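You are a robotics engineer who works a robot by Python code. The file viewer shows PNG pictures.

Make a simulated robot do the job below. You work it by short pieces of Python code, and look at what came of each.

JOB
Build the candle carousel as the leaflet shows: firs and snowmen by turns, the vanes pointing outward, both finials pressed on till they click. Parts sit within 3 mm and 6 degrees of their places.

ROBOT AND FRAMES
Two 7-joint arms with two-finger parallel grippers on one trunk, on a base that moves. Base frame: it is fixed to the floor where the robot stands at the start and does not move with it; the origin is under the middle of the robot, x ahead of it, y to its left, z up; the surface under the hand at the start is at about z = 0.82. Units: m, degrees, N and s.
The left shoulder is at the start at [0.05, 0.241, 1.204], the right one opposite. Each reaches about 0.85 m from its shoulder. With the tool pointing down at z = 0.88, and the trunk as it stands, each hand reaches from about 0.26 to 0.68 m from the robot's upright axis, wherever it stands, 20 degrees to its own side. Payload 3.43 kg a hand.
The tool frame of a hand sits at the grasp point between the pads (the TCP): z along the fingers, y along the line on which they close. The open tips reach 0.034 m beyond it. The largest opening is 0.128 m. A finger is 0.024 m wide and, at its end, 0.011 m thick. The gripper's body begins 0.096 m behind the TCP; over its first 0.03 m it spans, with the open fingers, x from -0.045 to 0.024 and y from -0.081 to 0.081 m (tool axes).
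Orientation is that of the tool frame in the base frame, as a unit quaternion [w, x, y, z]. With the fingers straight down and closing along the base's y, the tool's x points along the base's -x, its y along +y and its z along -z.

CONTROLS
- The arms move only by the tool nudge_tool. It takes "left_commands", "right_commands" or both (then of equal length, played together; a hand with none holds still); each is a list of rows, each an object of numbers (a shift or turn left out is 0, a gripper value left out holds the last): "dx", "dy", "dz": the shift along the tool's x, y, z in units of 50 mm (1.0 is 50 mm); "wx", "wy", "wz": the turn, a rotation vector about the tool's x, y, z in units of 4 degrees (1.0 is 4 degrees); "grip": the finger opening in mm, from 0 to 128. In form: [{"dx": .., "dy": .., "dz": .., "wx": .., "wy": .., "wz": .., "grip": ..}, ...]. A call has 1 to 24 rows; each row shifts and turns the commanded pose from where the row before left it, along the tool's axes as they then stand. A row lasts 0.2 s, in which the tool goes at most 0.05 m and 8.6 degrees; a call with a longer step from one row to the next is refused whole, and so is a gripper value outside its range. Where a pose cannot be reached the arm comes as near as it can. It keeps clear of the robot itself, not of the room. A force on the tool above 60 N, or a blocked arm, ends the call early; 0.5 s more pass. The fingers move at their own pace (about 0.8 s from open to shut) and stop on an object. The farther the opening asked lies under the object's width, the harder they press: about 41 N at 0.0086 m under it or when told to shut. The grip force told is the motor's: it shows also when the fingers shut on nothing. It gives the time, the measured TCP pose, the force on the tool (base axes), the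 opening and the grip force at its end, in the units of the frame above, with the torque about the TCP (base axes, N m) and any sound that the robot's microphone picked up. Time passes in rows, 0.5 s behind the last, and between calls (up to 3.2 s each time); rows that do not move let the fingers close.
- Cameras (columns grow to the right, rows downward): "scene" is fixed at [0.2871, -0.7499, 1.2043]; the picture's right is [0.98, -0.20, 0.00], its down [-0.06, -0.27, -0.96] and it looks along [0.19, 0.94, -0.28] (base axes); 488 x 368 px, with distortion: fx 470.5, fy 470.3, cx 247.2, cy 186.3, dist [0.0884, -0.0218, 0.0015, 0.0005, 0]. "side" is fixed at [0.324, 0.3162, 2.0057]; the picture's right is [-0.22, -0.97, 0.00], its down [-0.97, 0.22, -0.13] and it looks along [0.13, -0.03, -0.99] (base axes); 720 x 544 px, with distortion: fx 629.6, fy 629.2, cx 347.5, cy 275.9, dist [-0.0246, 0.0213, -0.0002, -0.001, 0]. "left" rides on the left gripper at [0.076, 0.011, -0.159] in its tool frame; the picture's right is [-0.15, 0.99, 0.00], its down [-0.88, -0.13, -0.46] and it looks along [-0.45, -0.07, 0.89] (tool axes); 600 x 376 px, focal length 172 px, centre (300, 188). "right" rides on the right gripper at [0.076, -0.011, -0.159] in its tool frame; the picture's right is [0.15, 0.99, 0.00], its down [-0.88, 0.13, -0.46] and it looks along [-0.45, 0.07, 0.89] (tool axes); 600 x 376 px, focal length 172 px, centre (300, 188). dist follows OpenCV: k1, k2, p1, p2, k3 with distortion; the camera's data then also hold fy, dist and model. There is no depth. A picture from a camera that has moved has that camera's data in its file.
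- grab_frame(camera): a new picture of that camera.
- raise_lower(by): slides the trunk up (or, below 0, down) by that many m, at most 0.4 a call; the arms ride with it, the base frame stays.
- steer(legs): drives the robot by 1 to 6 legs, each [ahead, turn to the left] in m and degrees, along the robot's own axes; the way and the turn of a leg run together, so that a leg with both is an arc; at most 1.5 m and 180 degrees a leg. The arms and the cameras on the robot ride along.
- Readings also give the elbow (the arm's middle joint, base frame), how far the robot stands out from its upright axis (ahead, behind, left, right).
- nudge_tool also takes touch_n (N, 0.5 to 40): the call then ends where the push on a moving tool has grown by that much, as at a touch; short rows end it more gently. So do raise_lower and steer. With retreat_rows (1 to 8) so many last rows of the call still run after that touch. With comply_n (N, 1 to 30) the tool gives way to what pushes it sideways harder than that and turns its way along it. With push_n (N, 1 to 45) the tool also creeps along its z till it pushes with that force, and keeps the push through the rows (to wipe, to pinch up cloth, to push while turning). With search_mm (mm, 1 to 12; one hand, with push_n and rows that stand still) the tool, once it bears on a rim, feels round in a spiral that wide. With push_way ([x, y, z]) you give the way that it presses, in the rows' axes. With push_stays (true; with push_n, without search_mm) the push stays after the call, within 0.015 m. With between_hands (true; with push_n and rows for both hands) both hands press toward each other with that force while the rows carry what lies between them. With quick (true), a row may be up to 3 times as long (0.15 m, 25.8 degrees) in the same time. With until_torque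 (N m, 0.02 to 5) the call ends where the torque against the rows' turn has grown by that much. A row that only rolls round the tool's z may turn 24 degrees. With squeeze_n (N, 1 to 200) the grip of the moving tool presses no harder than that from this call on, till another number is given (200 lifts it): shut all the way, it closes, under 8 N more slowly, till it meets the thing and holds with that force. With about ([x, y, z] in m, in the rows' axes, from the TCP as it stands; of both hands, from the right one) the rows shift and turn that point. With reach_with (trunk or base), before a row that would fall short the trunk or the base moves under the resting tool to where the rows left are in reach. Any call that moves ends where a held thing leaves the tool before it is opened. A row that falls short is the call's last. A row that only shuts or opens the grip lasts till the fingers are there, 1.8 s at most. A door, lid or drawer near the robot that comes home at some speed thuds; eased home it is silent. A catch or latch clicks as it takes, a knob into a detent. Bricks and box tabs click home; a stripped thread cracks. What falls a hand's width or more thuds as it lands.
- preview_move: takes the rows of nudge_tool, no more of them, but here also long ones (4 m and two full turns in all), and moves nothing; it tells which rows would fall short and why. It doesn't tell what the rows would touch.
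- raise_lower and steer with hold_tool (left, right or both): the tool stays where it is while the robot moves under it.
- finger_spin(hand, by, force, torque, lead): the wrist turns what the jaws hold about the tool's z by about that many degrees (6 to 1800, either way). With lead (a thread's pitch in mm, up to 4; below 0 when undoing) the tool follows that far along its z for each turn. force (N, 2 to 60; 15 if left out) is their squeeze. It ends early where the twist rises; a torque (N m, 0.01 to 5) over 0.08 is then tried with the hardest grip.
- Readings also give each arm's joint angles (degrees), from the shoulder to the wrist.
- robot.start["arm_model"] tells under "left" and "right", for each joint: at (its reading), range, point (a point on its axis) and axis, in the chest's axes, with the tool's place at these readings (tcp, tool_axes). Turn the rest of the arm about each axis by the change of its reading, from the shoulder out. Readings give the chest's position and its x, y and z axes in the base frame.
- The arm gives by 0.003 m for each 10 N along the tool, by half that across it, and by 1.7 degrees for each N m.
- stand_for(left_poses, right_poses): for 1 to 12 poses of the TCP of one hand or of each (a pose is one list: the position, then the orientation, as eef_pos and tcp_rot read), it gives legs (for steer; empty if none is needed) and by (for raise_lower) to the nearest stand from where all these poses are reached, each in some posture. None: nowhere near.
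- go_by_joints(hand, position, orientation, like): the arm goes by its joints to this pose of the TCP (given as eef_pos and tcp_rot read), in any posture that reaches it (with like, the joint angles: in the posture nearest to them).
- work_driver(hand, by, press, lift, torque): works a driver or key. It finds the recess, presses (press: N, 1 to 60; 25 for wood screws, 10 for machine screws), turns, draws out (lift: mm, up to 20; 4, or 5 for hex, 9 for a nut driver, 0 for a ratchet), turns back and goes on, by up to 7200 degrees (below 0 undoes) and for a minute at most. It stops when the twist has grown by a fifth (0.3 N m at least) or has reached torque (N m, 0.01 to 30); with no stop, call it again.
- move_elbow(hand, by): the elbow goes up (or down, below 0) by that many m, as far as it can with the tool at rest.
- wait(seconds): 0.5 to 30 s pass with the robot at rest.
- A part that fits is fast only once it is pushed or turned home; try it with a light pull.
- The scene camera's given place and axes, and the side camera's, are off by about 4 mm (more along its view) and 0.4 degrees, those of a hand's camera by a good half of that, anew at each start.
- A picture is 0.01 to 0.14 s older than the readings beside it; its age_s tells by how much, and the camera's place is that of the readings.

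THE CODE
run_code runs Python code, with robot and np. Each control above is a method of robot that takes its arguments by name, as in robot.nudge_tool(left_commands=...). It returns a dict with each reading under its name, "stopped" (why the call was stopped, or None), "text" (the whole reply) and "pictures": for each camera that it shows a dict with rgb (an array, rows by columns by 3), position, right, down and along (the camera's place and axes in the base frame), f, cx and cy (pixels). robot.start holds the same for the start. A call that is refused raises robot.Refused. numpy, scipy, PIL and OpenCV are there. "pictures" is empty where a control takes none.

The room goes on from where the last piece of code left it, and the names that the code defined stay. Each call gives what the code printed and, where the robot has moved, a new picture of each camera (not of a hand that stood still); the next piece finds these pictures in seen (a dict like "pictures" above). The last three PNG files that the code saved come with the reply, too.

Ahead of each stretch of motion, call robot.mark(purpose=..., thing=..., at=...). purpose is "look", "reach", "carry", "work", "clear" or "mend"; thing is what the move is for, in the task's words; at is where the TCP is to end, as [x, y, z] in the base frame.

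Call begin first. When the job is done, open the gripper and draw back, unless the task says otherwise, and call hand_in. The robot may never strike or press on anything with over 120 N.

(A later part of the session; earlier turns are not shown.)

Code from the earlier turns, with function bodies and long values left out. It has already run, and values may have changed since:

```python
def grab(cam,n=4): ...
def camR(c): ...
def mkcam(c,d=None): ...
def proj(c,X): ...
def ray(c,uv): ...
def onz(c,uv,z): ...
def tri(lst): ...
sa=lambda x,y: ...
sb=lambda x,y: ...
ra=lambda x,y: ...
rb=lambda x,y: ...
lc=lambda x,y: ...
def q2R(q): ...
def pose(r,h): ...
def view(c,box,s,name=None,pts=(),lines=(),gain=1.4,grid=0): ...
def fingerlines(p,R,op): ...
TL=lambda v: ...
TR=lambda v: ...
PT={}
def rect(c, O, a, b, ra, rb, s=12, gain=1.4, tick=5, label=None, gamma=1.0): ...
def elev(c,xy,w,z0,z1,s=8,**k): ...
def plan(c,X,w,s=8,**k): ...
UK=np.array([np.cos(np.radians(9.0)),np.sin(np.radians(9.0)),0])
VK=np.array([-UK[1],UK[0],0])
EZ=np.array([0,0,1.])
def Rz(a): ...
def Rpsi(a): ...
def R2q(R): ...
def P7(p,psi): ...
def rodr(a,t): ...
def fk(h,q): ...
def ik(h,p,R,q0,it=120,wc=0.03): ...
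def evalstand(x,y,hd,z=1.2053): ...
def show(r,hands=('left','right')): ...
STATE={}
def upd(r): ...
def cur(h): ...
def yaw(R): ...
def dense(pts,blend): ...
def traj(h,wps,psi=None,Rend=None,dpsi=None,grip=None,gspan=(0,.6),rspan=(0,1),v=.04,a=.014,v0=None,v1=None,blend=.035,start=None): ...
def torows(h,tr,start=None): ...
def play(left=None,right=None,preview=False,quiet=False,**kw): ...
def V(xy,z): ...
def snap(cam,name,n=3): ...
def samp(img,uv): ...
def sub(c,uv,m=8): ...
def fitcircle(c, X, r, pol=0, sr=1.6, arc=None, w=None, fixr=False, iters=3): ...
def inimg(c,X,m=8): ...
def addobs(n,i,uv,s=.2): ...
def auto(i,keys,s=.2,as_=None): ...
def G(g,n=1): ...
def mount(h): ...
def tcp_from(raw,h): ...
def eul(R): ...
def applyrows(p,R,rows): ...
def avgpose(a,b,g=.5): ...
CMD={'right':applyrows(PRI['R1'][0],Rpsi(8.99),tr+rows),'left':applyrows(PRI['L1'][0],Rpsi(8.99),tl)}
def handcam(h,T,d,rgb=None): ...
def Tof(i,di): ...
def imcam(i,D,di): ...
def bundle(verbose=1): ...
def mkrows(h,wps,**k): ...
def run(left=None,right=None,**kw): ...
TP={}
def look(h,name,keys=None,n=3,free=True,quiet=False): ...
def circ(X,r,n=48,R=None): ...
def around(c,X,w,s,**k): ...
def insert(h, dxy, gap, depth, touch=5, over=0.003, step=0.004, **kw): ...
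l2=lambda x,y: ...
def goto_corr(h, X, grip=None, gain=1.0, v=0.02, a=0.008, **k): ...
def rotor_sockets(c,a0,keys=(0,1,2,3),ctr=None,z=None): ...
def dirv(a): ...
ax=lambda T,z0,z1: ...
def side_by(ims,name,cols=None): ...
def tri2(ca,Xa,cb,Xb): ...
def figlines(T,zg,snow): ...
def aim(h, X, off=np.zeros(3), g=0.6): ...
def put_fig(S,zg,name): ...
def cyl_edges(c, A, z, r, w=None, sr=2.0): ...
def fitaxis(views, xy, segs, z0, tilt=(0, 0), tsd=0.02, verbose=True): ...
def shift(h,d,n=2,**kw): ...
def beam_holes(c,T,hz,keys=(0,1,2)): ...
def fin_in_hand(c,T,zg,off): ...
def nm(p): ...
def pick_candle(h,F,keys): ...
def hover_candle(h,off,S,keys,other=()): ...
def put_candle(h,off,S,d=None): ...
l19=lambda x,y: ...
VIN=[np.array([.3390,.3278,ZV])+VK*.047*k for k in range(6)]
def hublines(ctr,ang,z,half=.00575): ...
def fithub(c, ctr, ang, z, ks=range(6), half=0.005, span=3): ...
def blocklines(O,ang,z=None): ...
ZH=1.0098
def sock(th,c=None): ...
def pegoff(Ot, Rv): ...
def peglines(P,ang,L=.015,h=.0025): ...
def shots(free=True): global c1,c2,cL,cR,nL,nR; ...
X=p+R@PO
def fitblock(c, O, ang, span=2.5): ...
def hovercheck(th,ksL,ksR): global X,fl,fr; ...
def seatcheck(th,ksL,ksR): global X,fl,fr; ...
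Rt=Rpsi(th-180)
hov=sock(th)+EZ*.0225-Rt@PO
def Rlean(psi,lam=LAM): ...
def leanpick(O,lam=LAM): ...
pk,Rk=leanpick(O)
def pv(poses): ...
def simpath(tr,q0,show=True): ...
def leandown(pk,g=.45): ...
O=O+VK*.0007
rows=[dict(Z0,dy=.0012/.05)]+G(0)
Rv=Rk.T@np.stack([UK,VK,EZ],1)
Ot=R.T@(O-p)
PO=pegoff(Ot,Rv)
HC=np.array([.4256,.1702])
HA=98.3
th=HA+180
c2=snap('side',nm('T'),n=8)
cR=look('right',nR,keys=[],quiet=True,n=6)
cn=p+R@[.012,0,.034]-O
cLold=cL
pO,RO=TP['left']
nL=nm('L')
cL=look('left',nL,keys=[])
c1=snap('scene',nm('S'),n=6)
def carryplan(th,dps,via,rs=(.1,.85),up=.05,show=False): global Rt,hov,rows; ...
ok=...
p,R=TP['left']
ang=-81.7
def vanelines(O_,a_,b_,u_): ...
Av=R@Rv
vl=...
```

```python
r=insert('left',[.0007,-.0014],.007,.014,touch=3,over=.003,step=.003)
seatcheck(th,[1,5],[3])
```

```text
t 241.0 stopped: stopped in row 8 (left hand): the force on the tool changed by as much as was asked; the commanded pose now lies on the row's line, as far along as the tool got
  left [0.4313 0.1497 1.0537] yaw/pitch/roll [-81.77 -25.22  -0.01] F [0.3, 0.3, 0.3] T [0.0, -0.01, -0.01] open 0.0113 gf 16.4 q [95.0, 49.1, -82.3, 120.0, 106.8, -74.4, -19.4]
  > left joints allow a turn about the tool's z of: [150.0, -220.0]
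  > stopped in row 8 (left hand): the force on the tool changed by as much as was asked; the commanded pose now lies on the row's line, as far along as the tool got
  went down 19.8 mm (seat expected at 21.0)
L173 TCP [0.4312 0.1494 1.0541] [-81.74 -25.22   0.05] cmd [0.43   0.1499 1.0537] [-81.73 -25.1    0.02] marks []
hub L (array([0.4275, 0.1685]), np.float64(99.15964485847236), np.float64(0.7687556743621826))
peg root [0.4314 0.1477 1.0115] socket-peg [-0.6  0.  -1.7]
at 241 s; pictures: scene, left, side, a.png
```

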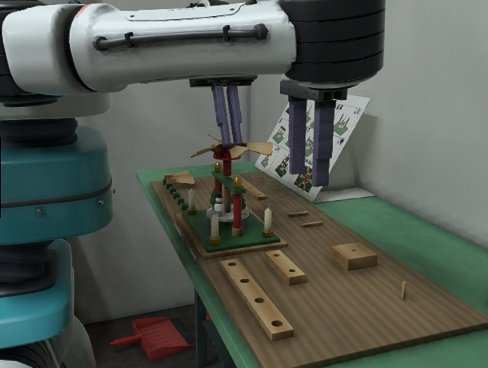

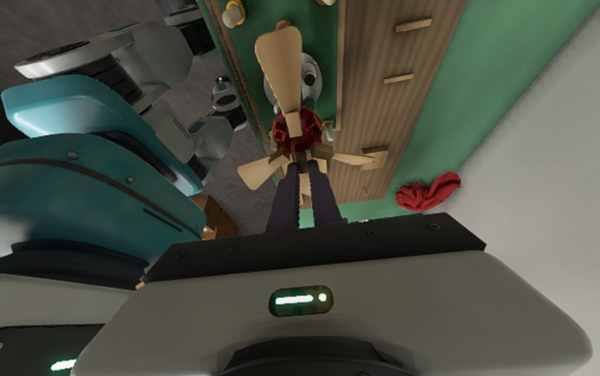

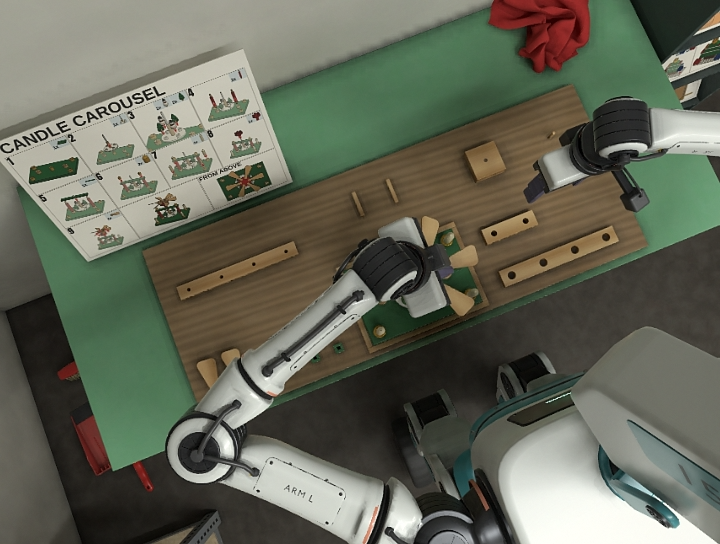

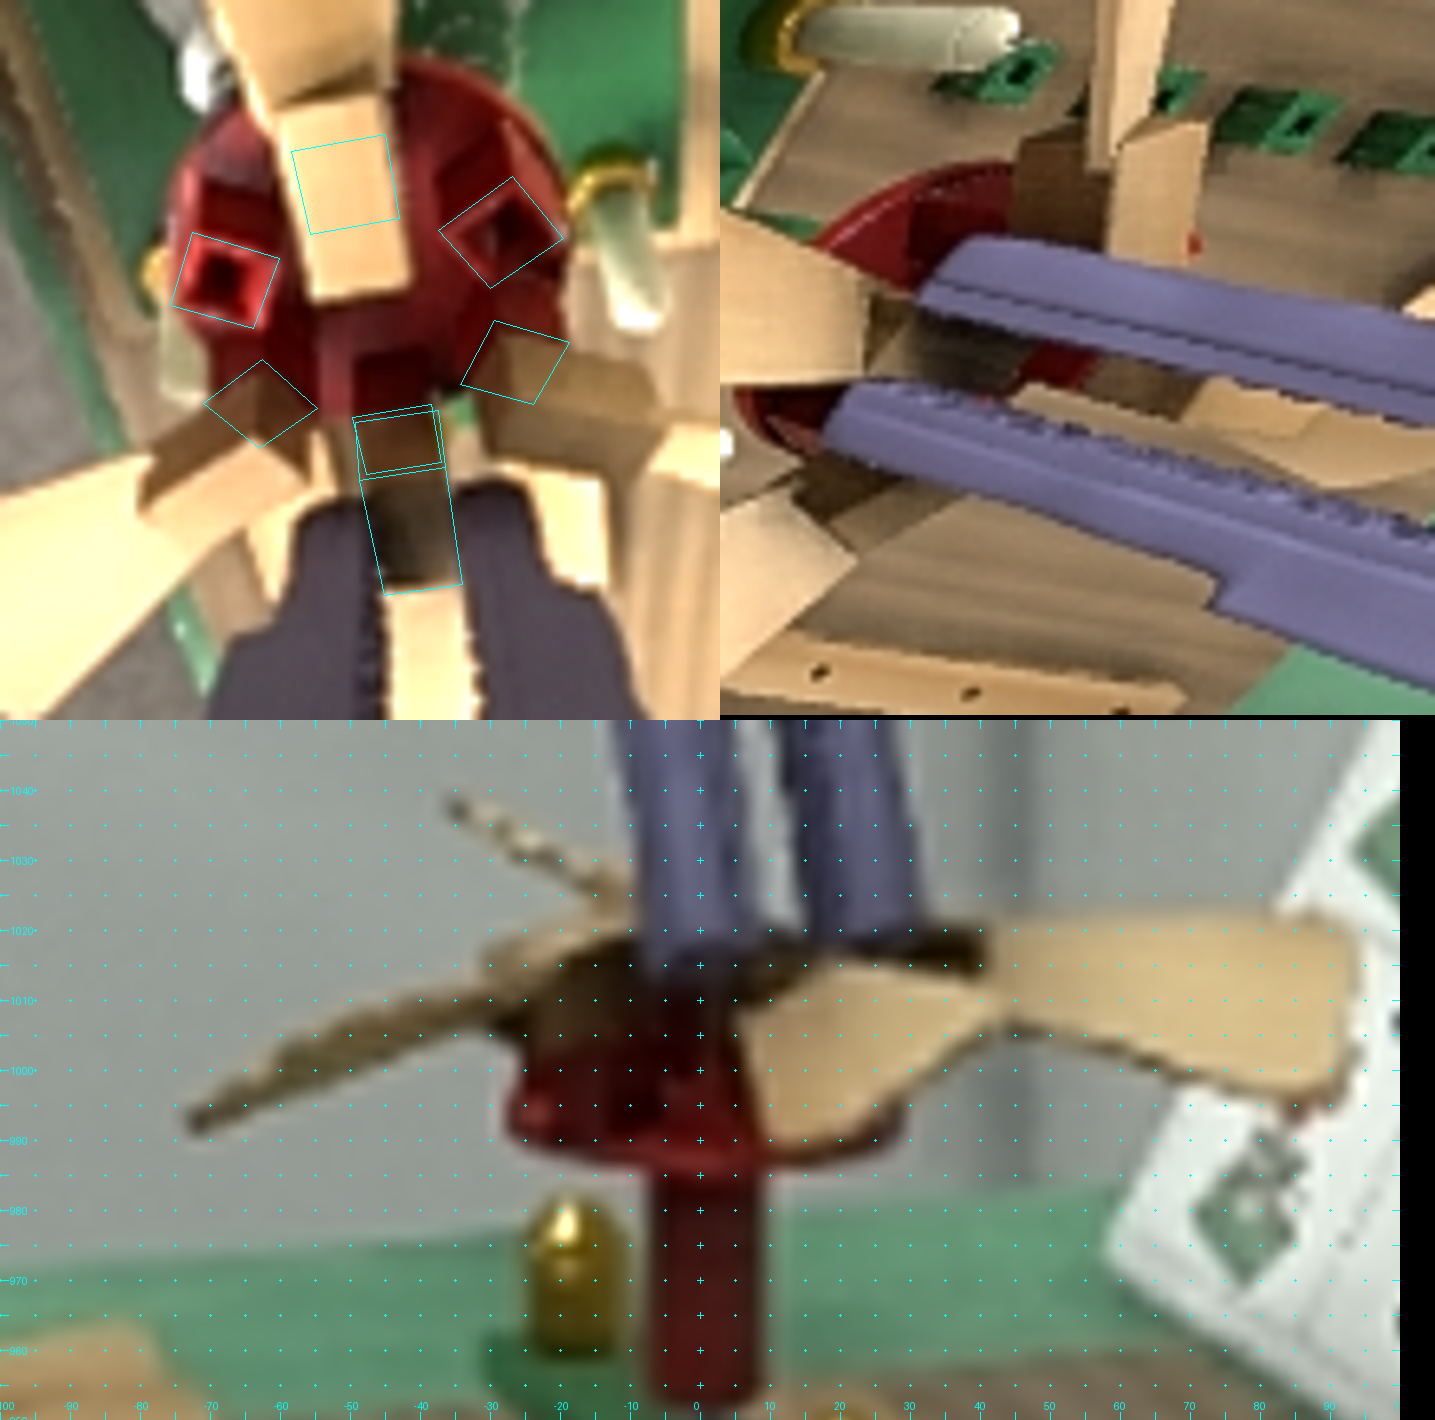

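```python
O=VIN[4]+UK*.0006-VK*.0003
pk,_=leanpick(O); hv=pk+EZ*.025
p0=CMD['left'][0]
wps=[p0+[0,0,.042],np.array([.405,.35,1.085]),hv+[0.012,-.008,.06],hv]
rows=mkrows('left',wps,Rend=Rk,blend=[.014,.06,.025],rspan=(.09,.85),grip=22,gspan=(.3,1))
t=robot.preview_move(left_commands=rows)['text']; print(len(rows),t)
assert 'every row' in t
robot.mark(purpose='clear',thing='vane',at=[.43,.152,1.09])
r=run(left=G(15.5))
robot.mark(purpose='reach',thing='vane',at=[float(x) for x in pk])
r=run(left=rows)
shots()
print(fitblock(cL,O,9))
for c,ks in ((c2,[1,5]),): print(fithub(c,HC,HA,ZH,ks=ks))
p,R=TP['left']
side_by([around(cL,O+UK*.015,36,10,lines=blocklines(O,9)+fingerlines(p,R,STATE['left_opening'])),around(cR,V(HC,ZH),72,5,lines=hublines(HC,HA,ZH)),elev(c1,HC,100,930,1050,7)],'a.png',2)
around(c2,V(HC,ZH),66,8,lines=hublines(HC,HA,ZH)).save('b.png')
```

```text
17 every row is in reach
t 241.5 stopped: None
  left [0.4313 0.1497 1.0536] yaw/pitch/roll [-81.77 -25.22  -0.01] F [0.2, 0.3, 0.4] T [-0.04, 0.03, 0.0] open 0.0155 gf 0.0 q [95.0, 49.1, -82.3, 120.0, 106.8, -74.4, -19.4]
  > left joints allow a turn about the tool's z of: [150.0, -220.0]
t 245.5 stopped: None
  left [0.3137 0.5125 0.9121] yaw/pitch/roll [  8.56 -25.15   0.09] F [0.3, 0.1, 0.2] T [0.0, 0.02, 0.01] open 0.0227 gf 0.1 q [85.5, 115.5, -102.9, 131.4, 71.0, -52.2, 20.6]
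  > left joints allow a turn about the tool's z of: [200.0, -160.0]
L177 TCP [0.3135 0.5128 0.9122] [  8.61 -25.15   0.13] cmd [0.3143 0.5136 0.9116] [  8.93 -25.02  -0.  ] marks []
(np.float64(0.8000000000000029), np.float64(-0.5999999999999983), array([19., 48., 31.], dtype=float32))
(array([0.4262, 0.1668]), np.float64(98.54885850197346), np.float64(0.5940308570861816))
at 245 s; pictures: scene, left, side, a.png, b.png
```

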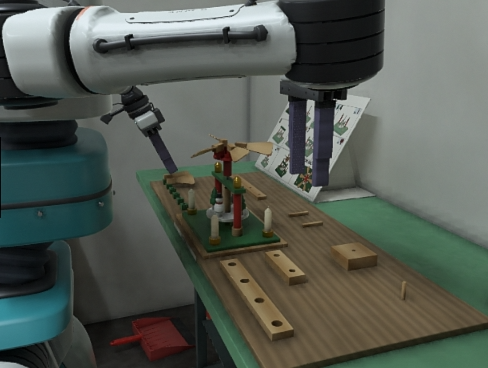

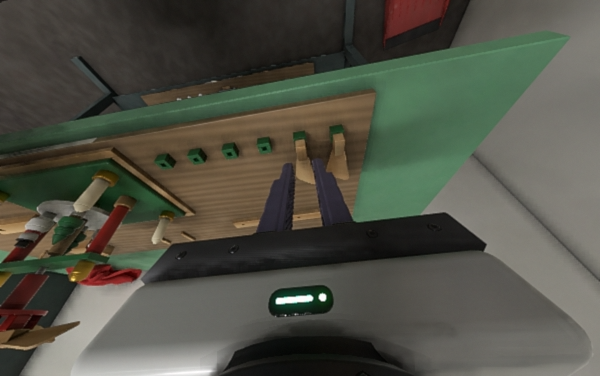

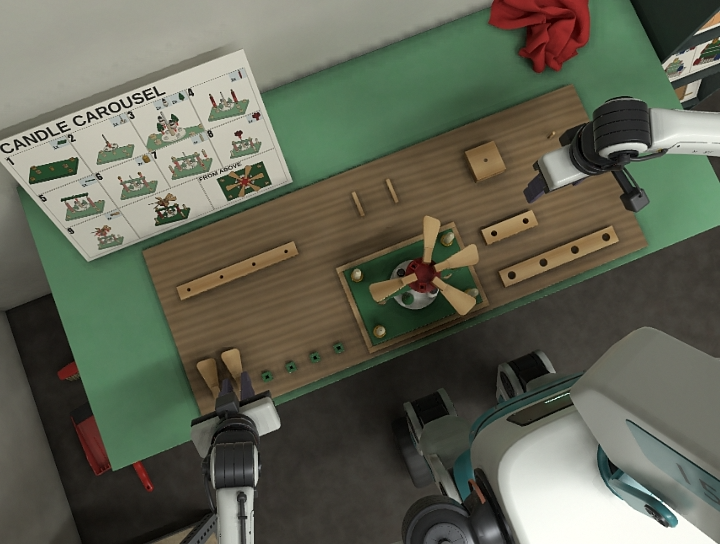

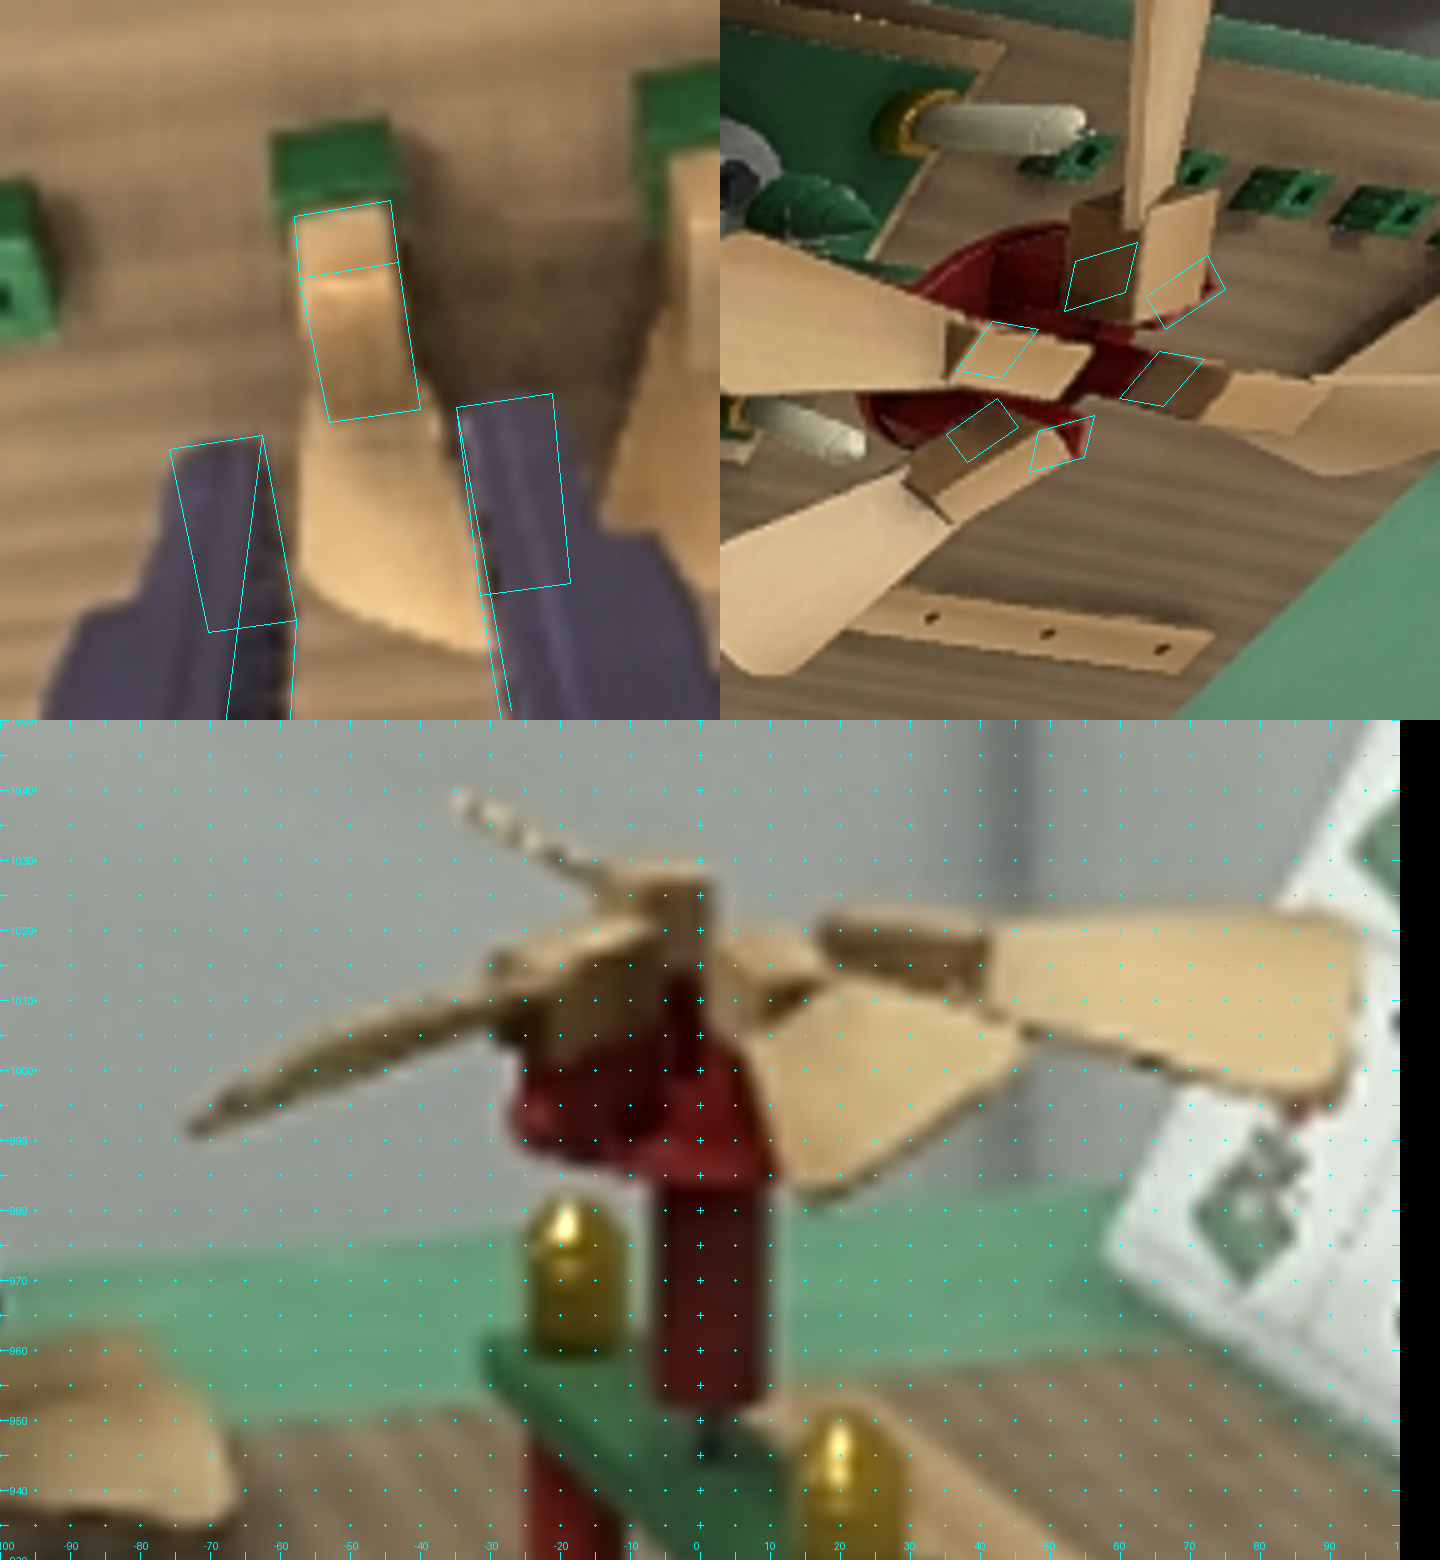

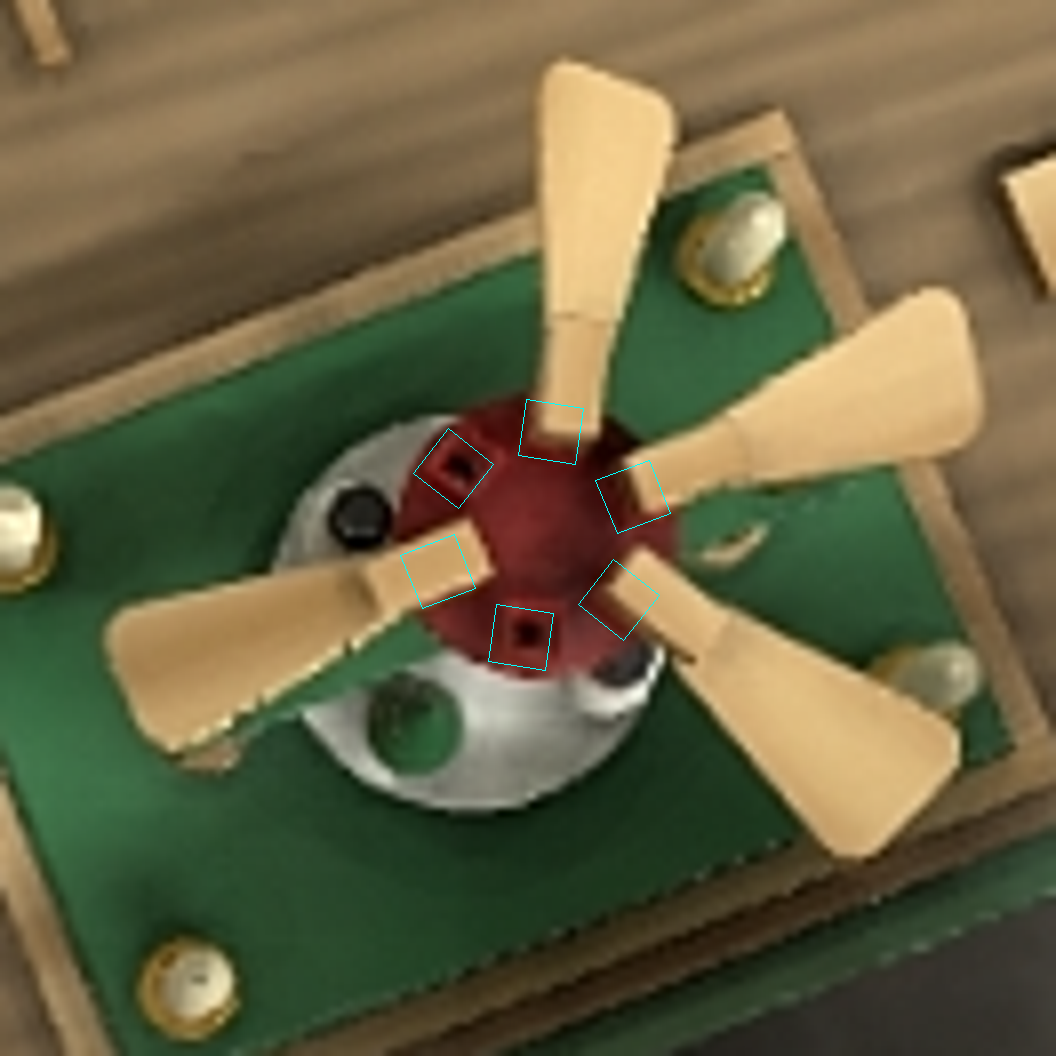

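```python
O=O-VK*.0002+UK*.0004
pk,_=leanpick(O)
r=run(left=leandown(pk,.35),touch_n=6)
def pregrip():
    global nL,cL,cn
    nL=nm('L'); cL=look('left',nL,keys=[],free=False)
    p,R=TP['left']; cn=p+R@[.012,0,.034]-O; print('corner u,v,z',np.array([cn@UK,cn@VK,cn[2]])*1e3)
    side_by([around(cL,O+UK*.012,24,15,lines=blocklines(O,9)+fingerlines(p,R,STATE['left_opening'])),around(cL,O+UK*.012,24,15)],'a.png',2)
pregrip()
```

```text
t 246.8 stopped: None
  left [0.3146 0.5145 0.886 ] yaw/pitch/roll [  9.03 -25.15   0.1 ] F [0.4, -0.1, 0.5] T [-0.04, -0.02, 0.03] open 0.0227 gf 0.0 q [83.9, 113.0, -107.2, 129.6, 66.2, -47.6, 24.1]
  > left joints allow a turn about the tool's z of: [200.0, -170.0]
L181 TCP [0.3145 0.5146 0.8866] [  9.15 -25.15   0.11] cmd [0.3148 0.5141 0.8865] [  9.   -25.02   0.02] marks []
corner u,v,z [ 7.6064  0.8822 -6.7359]
at 247 s; pictures: scene, left, side, a.png
```

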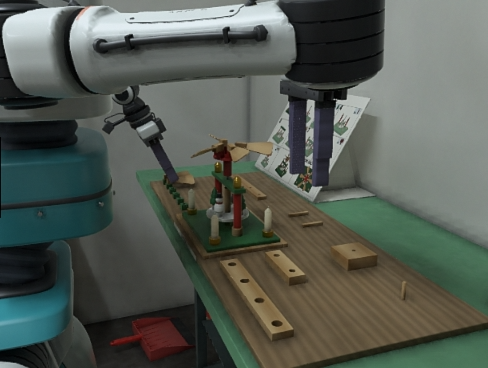

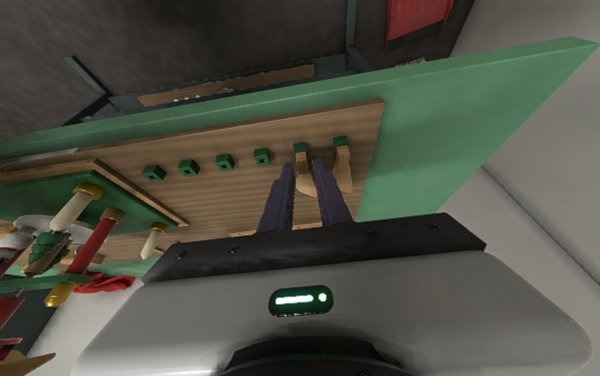

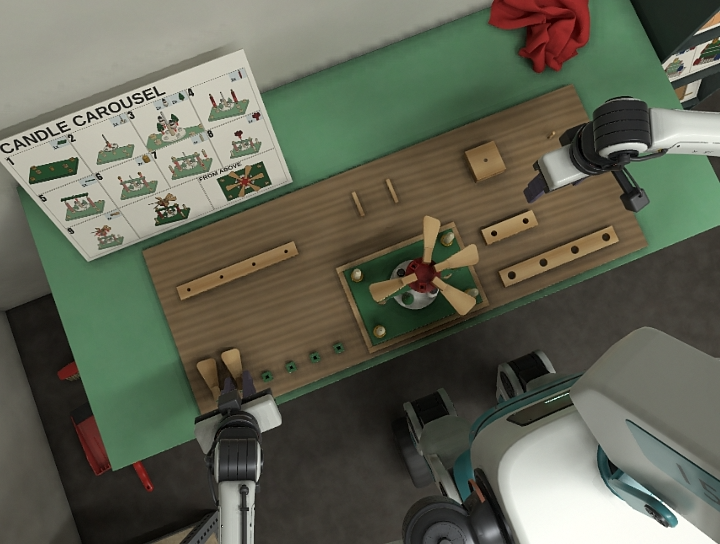

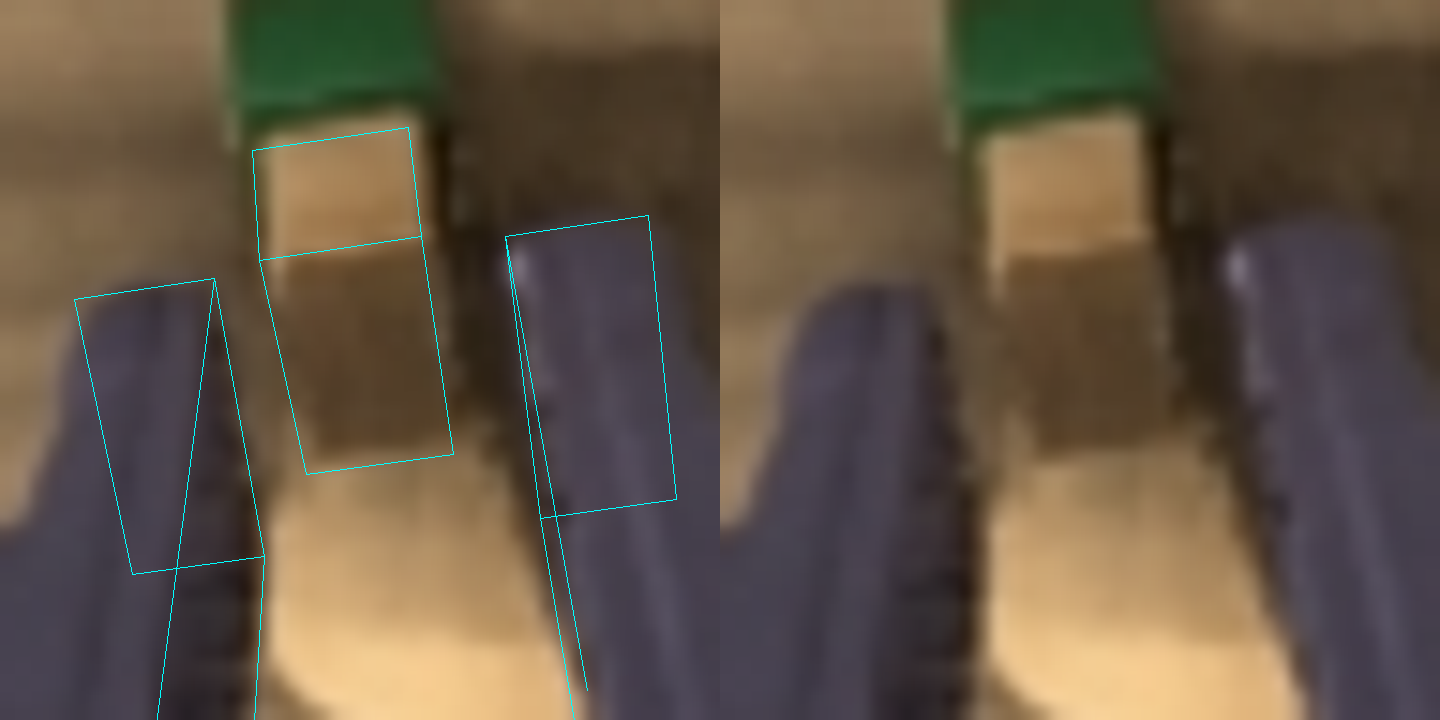

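```python
O=O+VK*.0008-UK*.0005
r=run(left=G(0),squeeze_n=18)
def postgrip():
    global nL,cL,Ot,PO
    nL=nm('L'); cL=look('left',nL,keys=[],free=False)
    p,R=TP['left']
    Ot=R.T@(O-p); print(Ot*1e3); Ot[1]=0; PO=pegoff(Ot,Rv)
    side_by([around(cL,O+UK*.012,24,15,lines=blocklines(p+R@Ot,9)),around(cL,O+UK*.012,24,15)],'a.png',2)
postgrip()
HC=np.array([.4267,.1677]); HA=98.7
th=HA-60
ok=carryplan(th,th-yaw(CMD['left'][1]),lambda hov:[np.array([.44,.40,1.09]),V(hov[:2]+[0.008,.045],hov[2]+.028)],rs=(.15,.85),show=True)
```

```text
t 248.3 stopped: None
  left [0.3146 0.5143 0.8883] yaw/pitch/roll [  9.15 -24.93   0.09] F [0.0, -1.9, 2.0] T [-0.06, -0.02, -0.01] open 0.0117 gf 15.8 q [83.8, 113.1, -106.8, 129.5, 66.6, -47.8, 23.8]
  > left joints allow a turn about the tool's z of: [200.0, -170.0]
L182 TCP [0.3148 0.5149 0.8875] [  9.16 -24.99   0.1 ] cmd [0.3148 0.5141 0.8867] [  9.03 -25.01   0.03] marks []
[17.0993 -0.2928 25.1496]
[0.315 0.514 0.9  ] [  9. -25.   0.] low [0.844 0.855 0.868] dist [0.364 0.346 0.374]
[0.315 0.513 0.926] [  9. -25.   0.] low [0.87  0.881 0.894] dist [0.363 0.345 0.373]
[0.331 0.499 0.957] [  9. -25.   0.] low [0.901 0.912 0.925] dist [0.345 0.33  0.358]
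[0.352 0.48  0.983] [ 13. -25.   0.] low [0.926 0.938 0.951] dist [0.321 0.314 0.342]
[0.373 0.461 1.008] [ 16. -25.   0.] low [0.952 0.963 0.976] dist [0.298 0.3   0.326]
[0.395 0.441 1.034] [ 19. -25.   0.] low [0.978 0.989 1.002] dist [0.276 0.286 0.312]
[0.415 0.42  1.059] [ 22. -25.   0.] low [1.003 1.014 1.027] dist [0.253 0.273 0.297]
[0.431 0.391 1.079] [ 26. -25.   0.] low [1.023 1.034 1.047] dist [0.224 0.253 0.274]
[0.441 0.356 1.091] [ 29. -25.   0.] low [1.035 1.046 1.059] dist [0.19  0.226 0.245]
[0.445 0.318 1.095] [ 32. -25.   0.] low [1.039 1.05  1.063] dist [0.152 0.196 0.212]
[0.447 0.279 1.098] [ 36. -25.   0.] low [1.042 1.053 1.066] dist [0.114 0.166 0.179]
[0.449 0.241 1.1  ] [ 39. -25.   0.] low [1.044 1.055 1.068] dist [0.077 0.137 0.146]
[0.447 0.205 1.094] [ 39. -25.   0.] low [1.038 1.049 1.062] dist [0.043 0.11  0.114]
[0.443 0.182 1.085] [ 39. -25.   0.] low [1.029 1.04  1.053] dist [0.022 0.093 0.094]
[0.442 0.18  1.073] [ 39. -25.   0.] low [1.017 1.028 1.041] dist [0.021 0.092 0.092]
15 every row is in reach
at 248 s; pictures: scene, left, side, a.png
```

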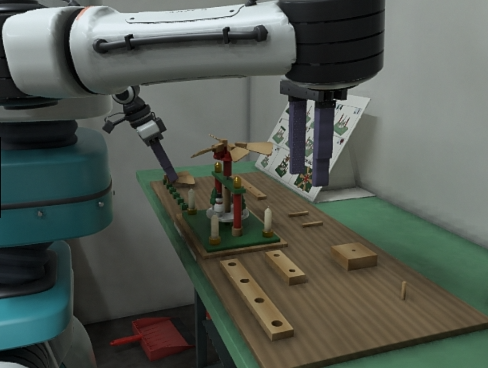

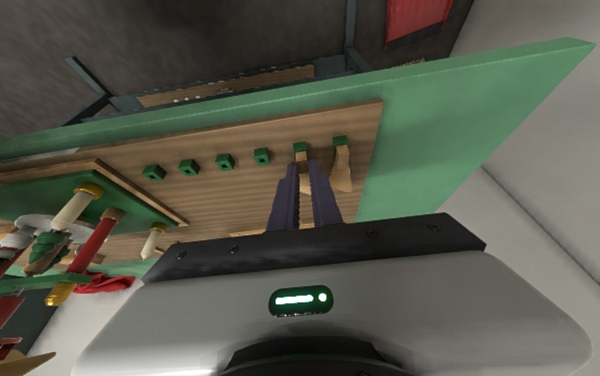

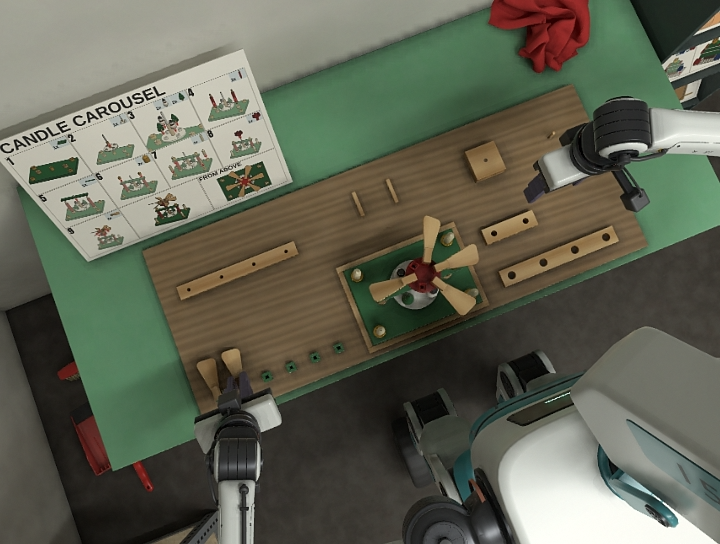

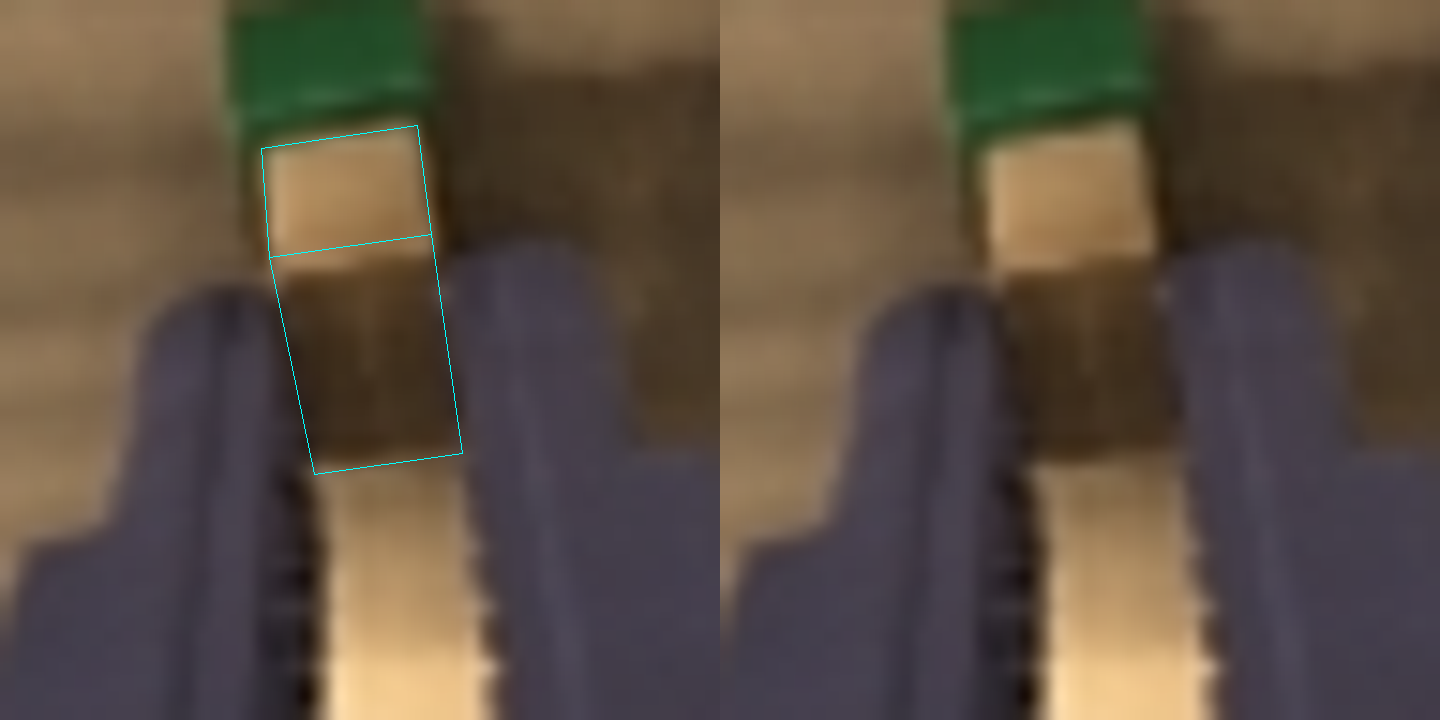

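```python
assert ok
robot.mark(purpose='carry',thing='vane',at=[float(hov[0]),float(hov[1]),float(hov[2]-.0215)])
r=run(left=rows)
hovercheck(th,[1,5],[1])
p,R=TP['left']; ang=yaw(R)
side_by([around(cL,V(X[:2],ZH+.008),16,23,gain=2.2),around(cL,V(X[:2],ZH+.008),16,23,gain=2.2,lines=hublines(fl[0],fl[1],ZH)+peglines(X,ang,.0135,.003)+blocklines(p+R@Ot,ang))],'b.png',2)
```

```text
t 251.8 stopped: None
  left [0.4423 0.1819 1.0736] yaw/pitch/roll [ 38.8  -25.09   0.35] F [-0.6, -0.7, -0.5] T [0.01, 0.02, 0.01] open 0.0109 gf 17.2 q [111.0, 27.1, -92.5, 123.3, 89.0, -100.3, 123.8]
  > left joints allow a turn about the tool's z of: [290.0, -50.0]
L183 TCP [0.4426 0.1818 1.0745] [ 38.81 -25.08   0.29] cmd [0.4422 0.1804 1.0734] [ 38.71 -25.01   0.05] marks []
hub L (array([0.4262, 0.1688]), np.float64(100.60978578382665), np.float64(0.45782041549682617)) R (array([0.4248, 0.1708]), np.float64(88.98868875385803), np.float64(0.11609172821044922))
peg root [0.4434 0.1827 1.0325] vane ang 38.9 cmd [0.4432 0.1816 1.0317]
 socket-peg by L [ -1.2  -0.2 -22.7] ang 40.6
 socket-peg by R [ -0.2  -1.7 -22.7] ang 29.0
at 252 s; pictures: scene, left, side, a.png, b.png
```

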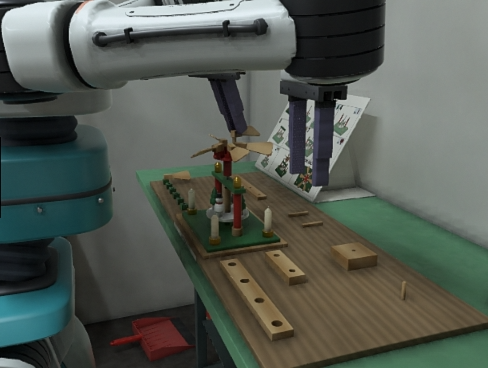

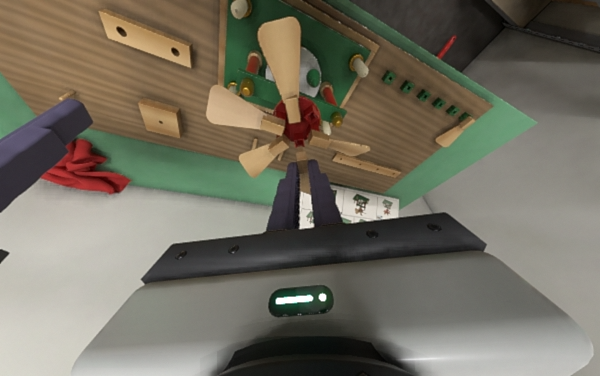

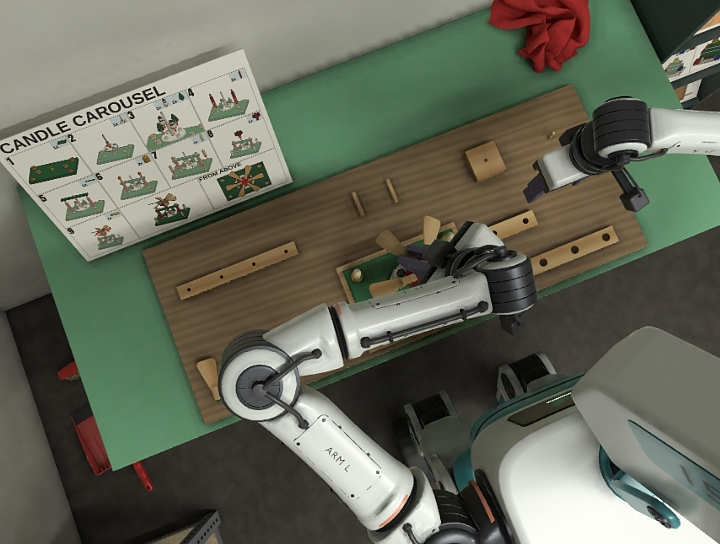

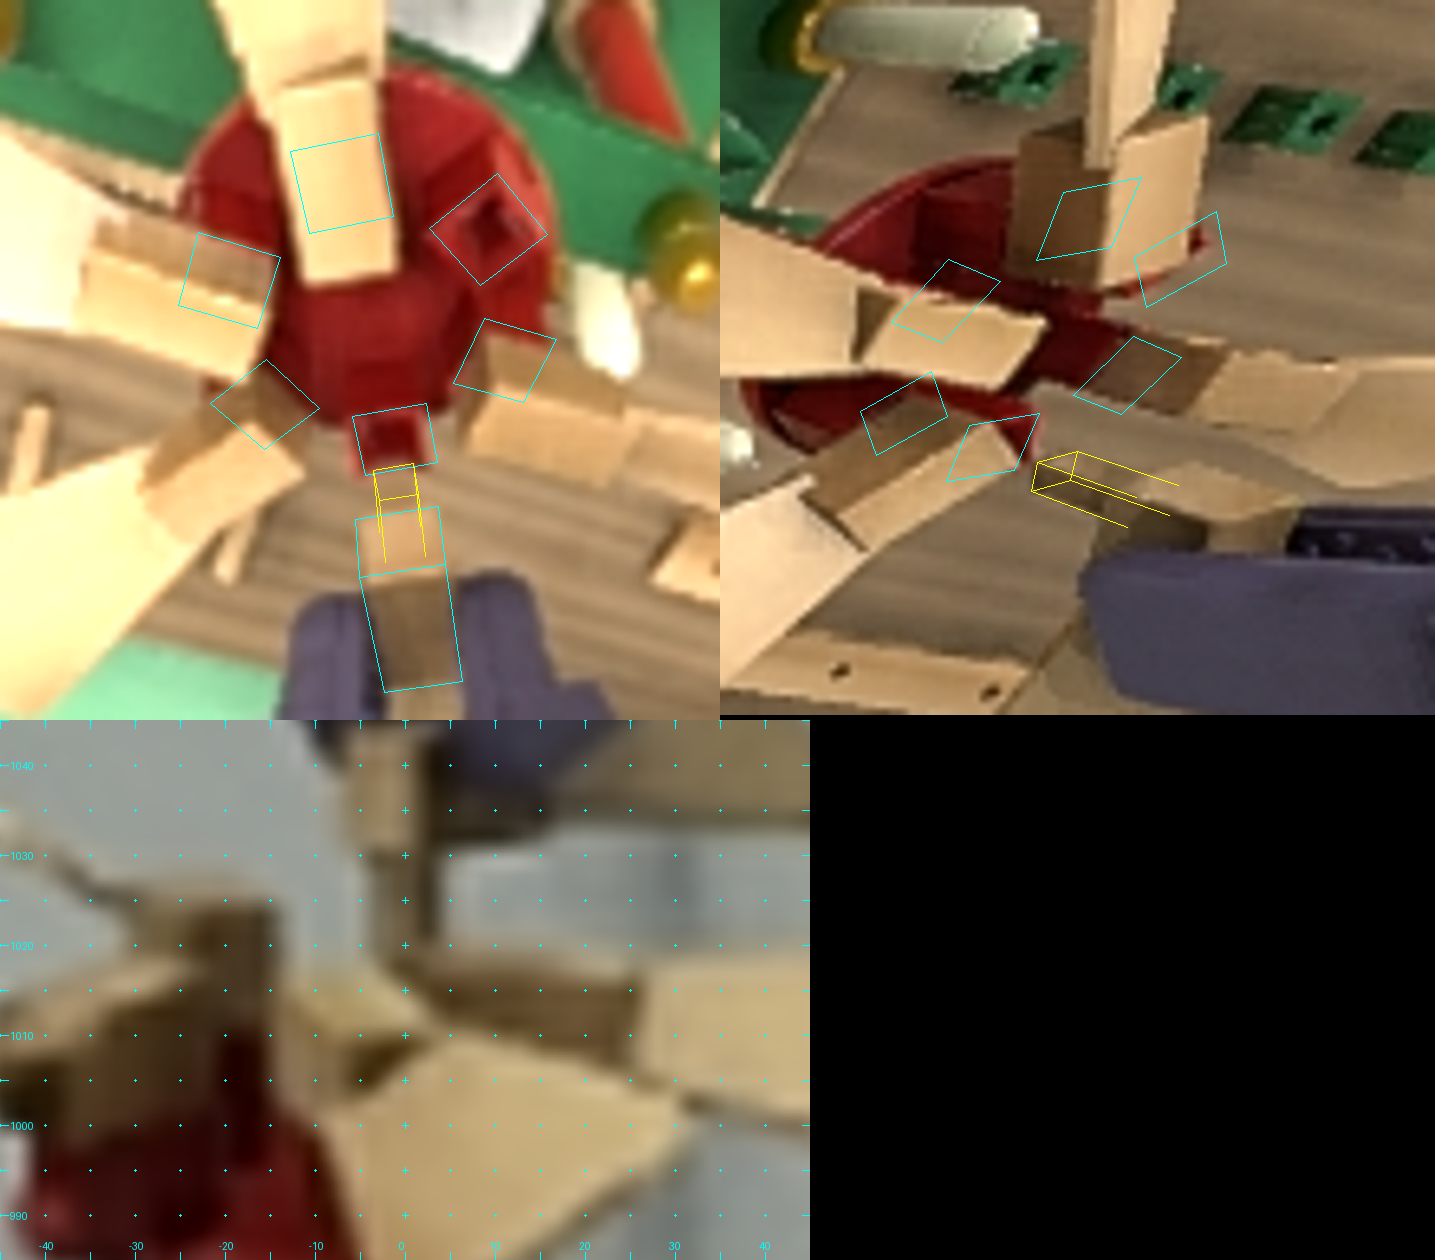

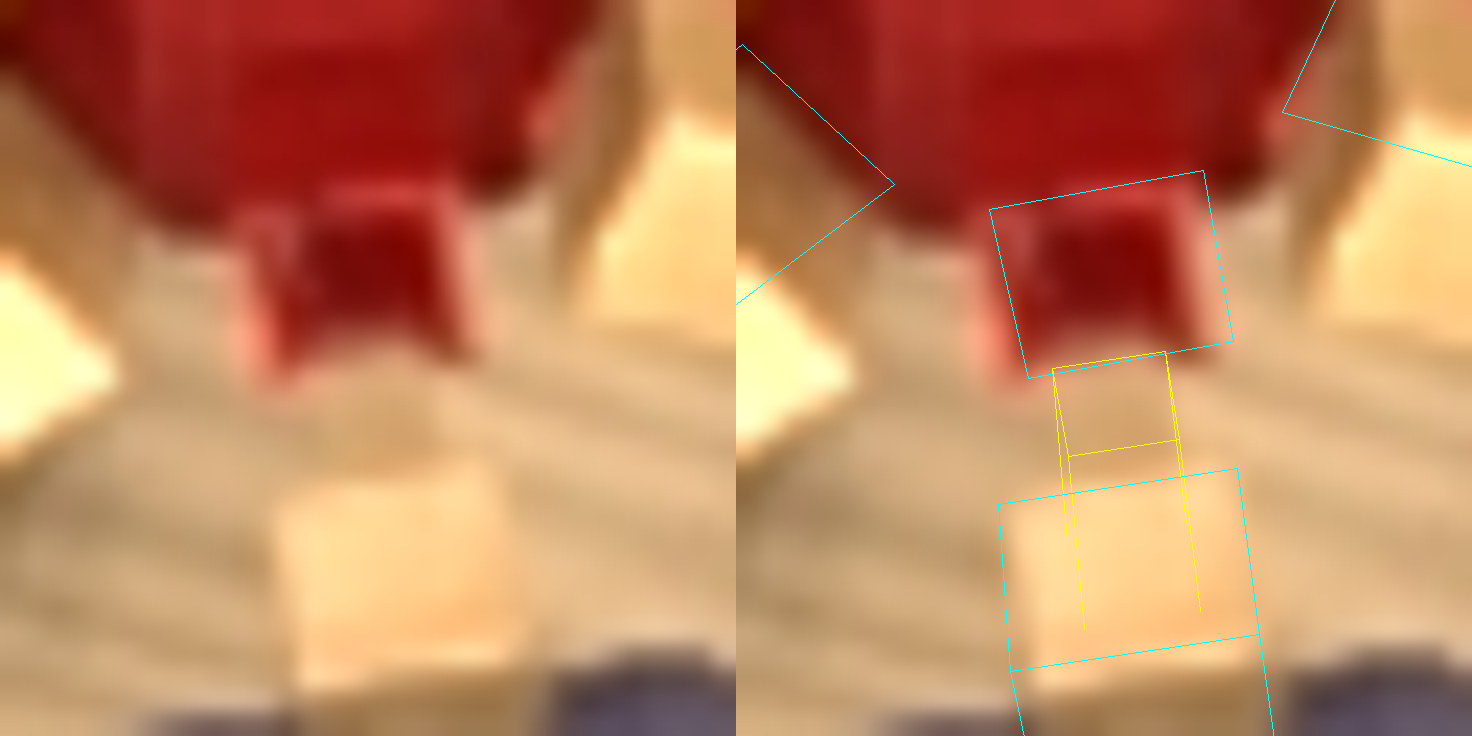

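```python
r=insert('left',[-.0002,-.0002],.007,.0145,touch=3,over=.003,step=.003)
seatcheck(th,[1],[3])
```

```text
t 253.9 stopped: stopped in row 8 (left hand): the force on the tool changed by as much as was asked; the commanded pose now lies on the row's line, as far along as the tool got
  left [0.4425 0.1816 1.0551] yaw/pitch/roll [ 38.71 -25.06   0.26] F [-0.4, 0.0, 0.6] T [0.0, -0.01, 0.01] open 0.0109 gf 17.0 q [108.8, 27.2, -94.3, 124.6, 86.0, -99.1, 125.1]
  > left joints allow a turn about the tool's z of: [290.0, -50.0]
  > stopped in row 8 (left hand): the force on the tool changed by as much as was asked; the commanded pose now lies on the row's line, as far along as the tool got
  went down 19.4 mm (seat expected at 21.5)
L187 TCP [0.4423 0.1813 1.0547] [ 38.73 -25.07   0.22] cmd [0.4422 0.1809 1.0551] [ 38.73 -25.04   0.16] marks []
hub L (array([0.4266, 0.1698]), np.float64(101.35110294059277), np.float64(0.4769468307495117))
peg root [0.4432 0.1822 1.0127] socket-peg [-0.8  1.5 -2.9]
at 254 s; pictures: scene, left, side, a.png
```

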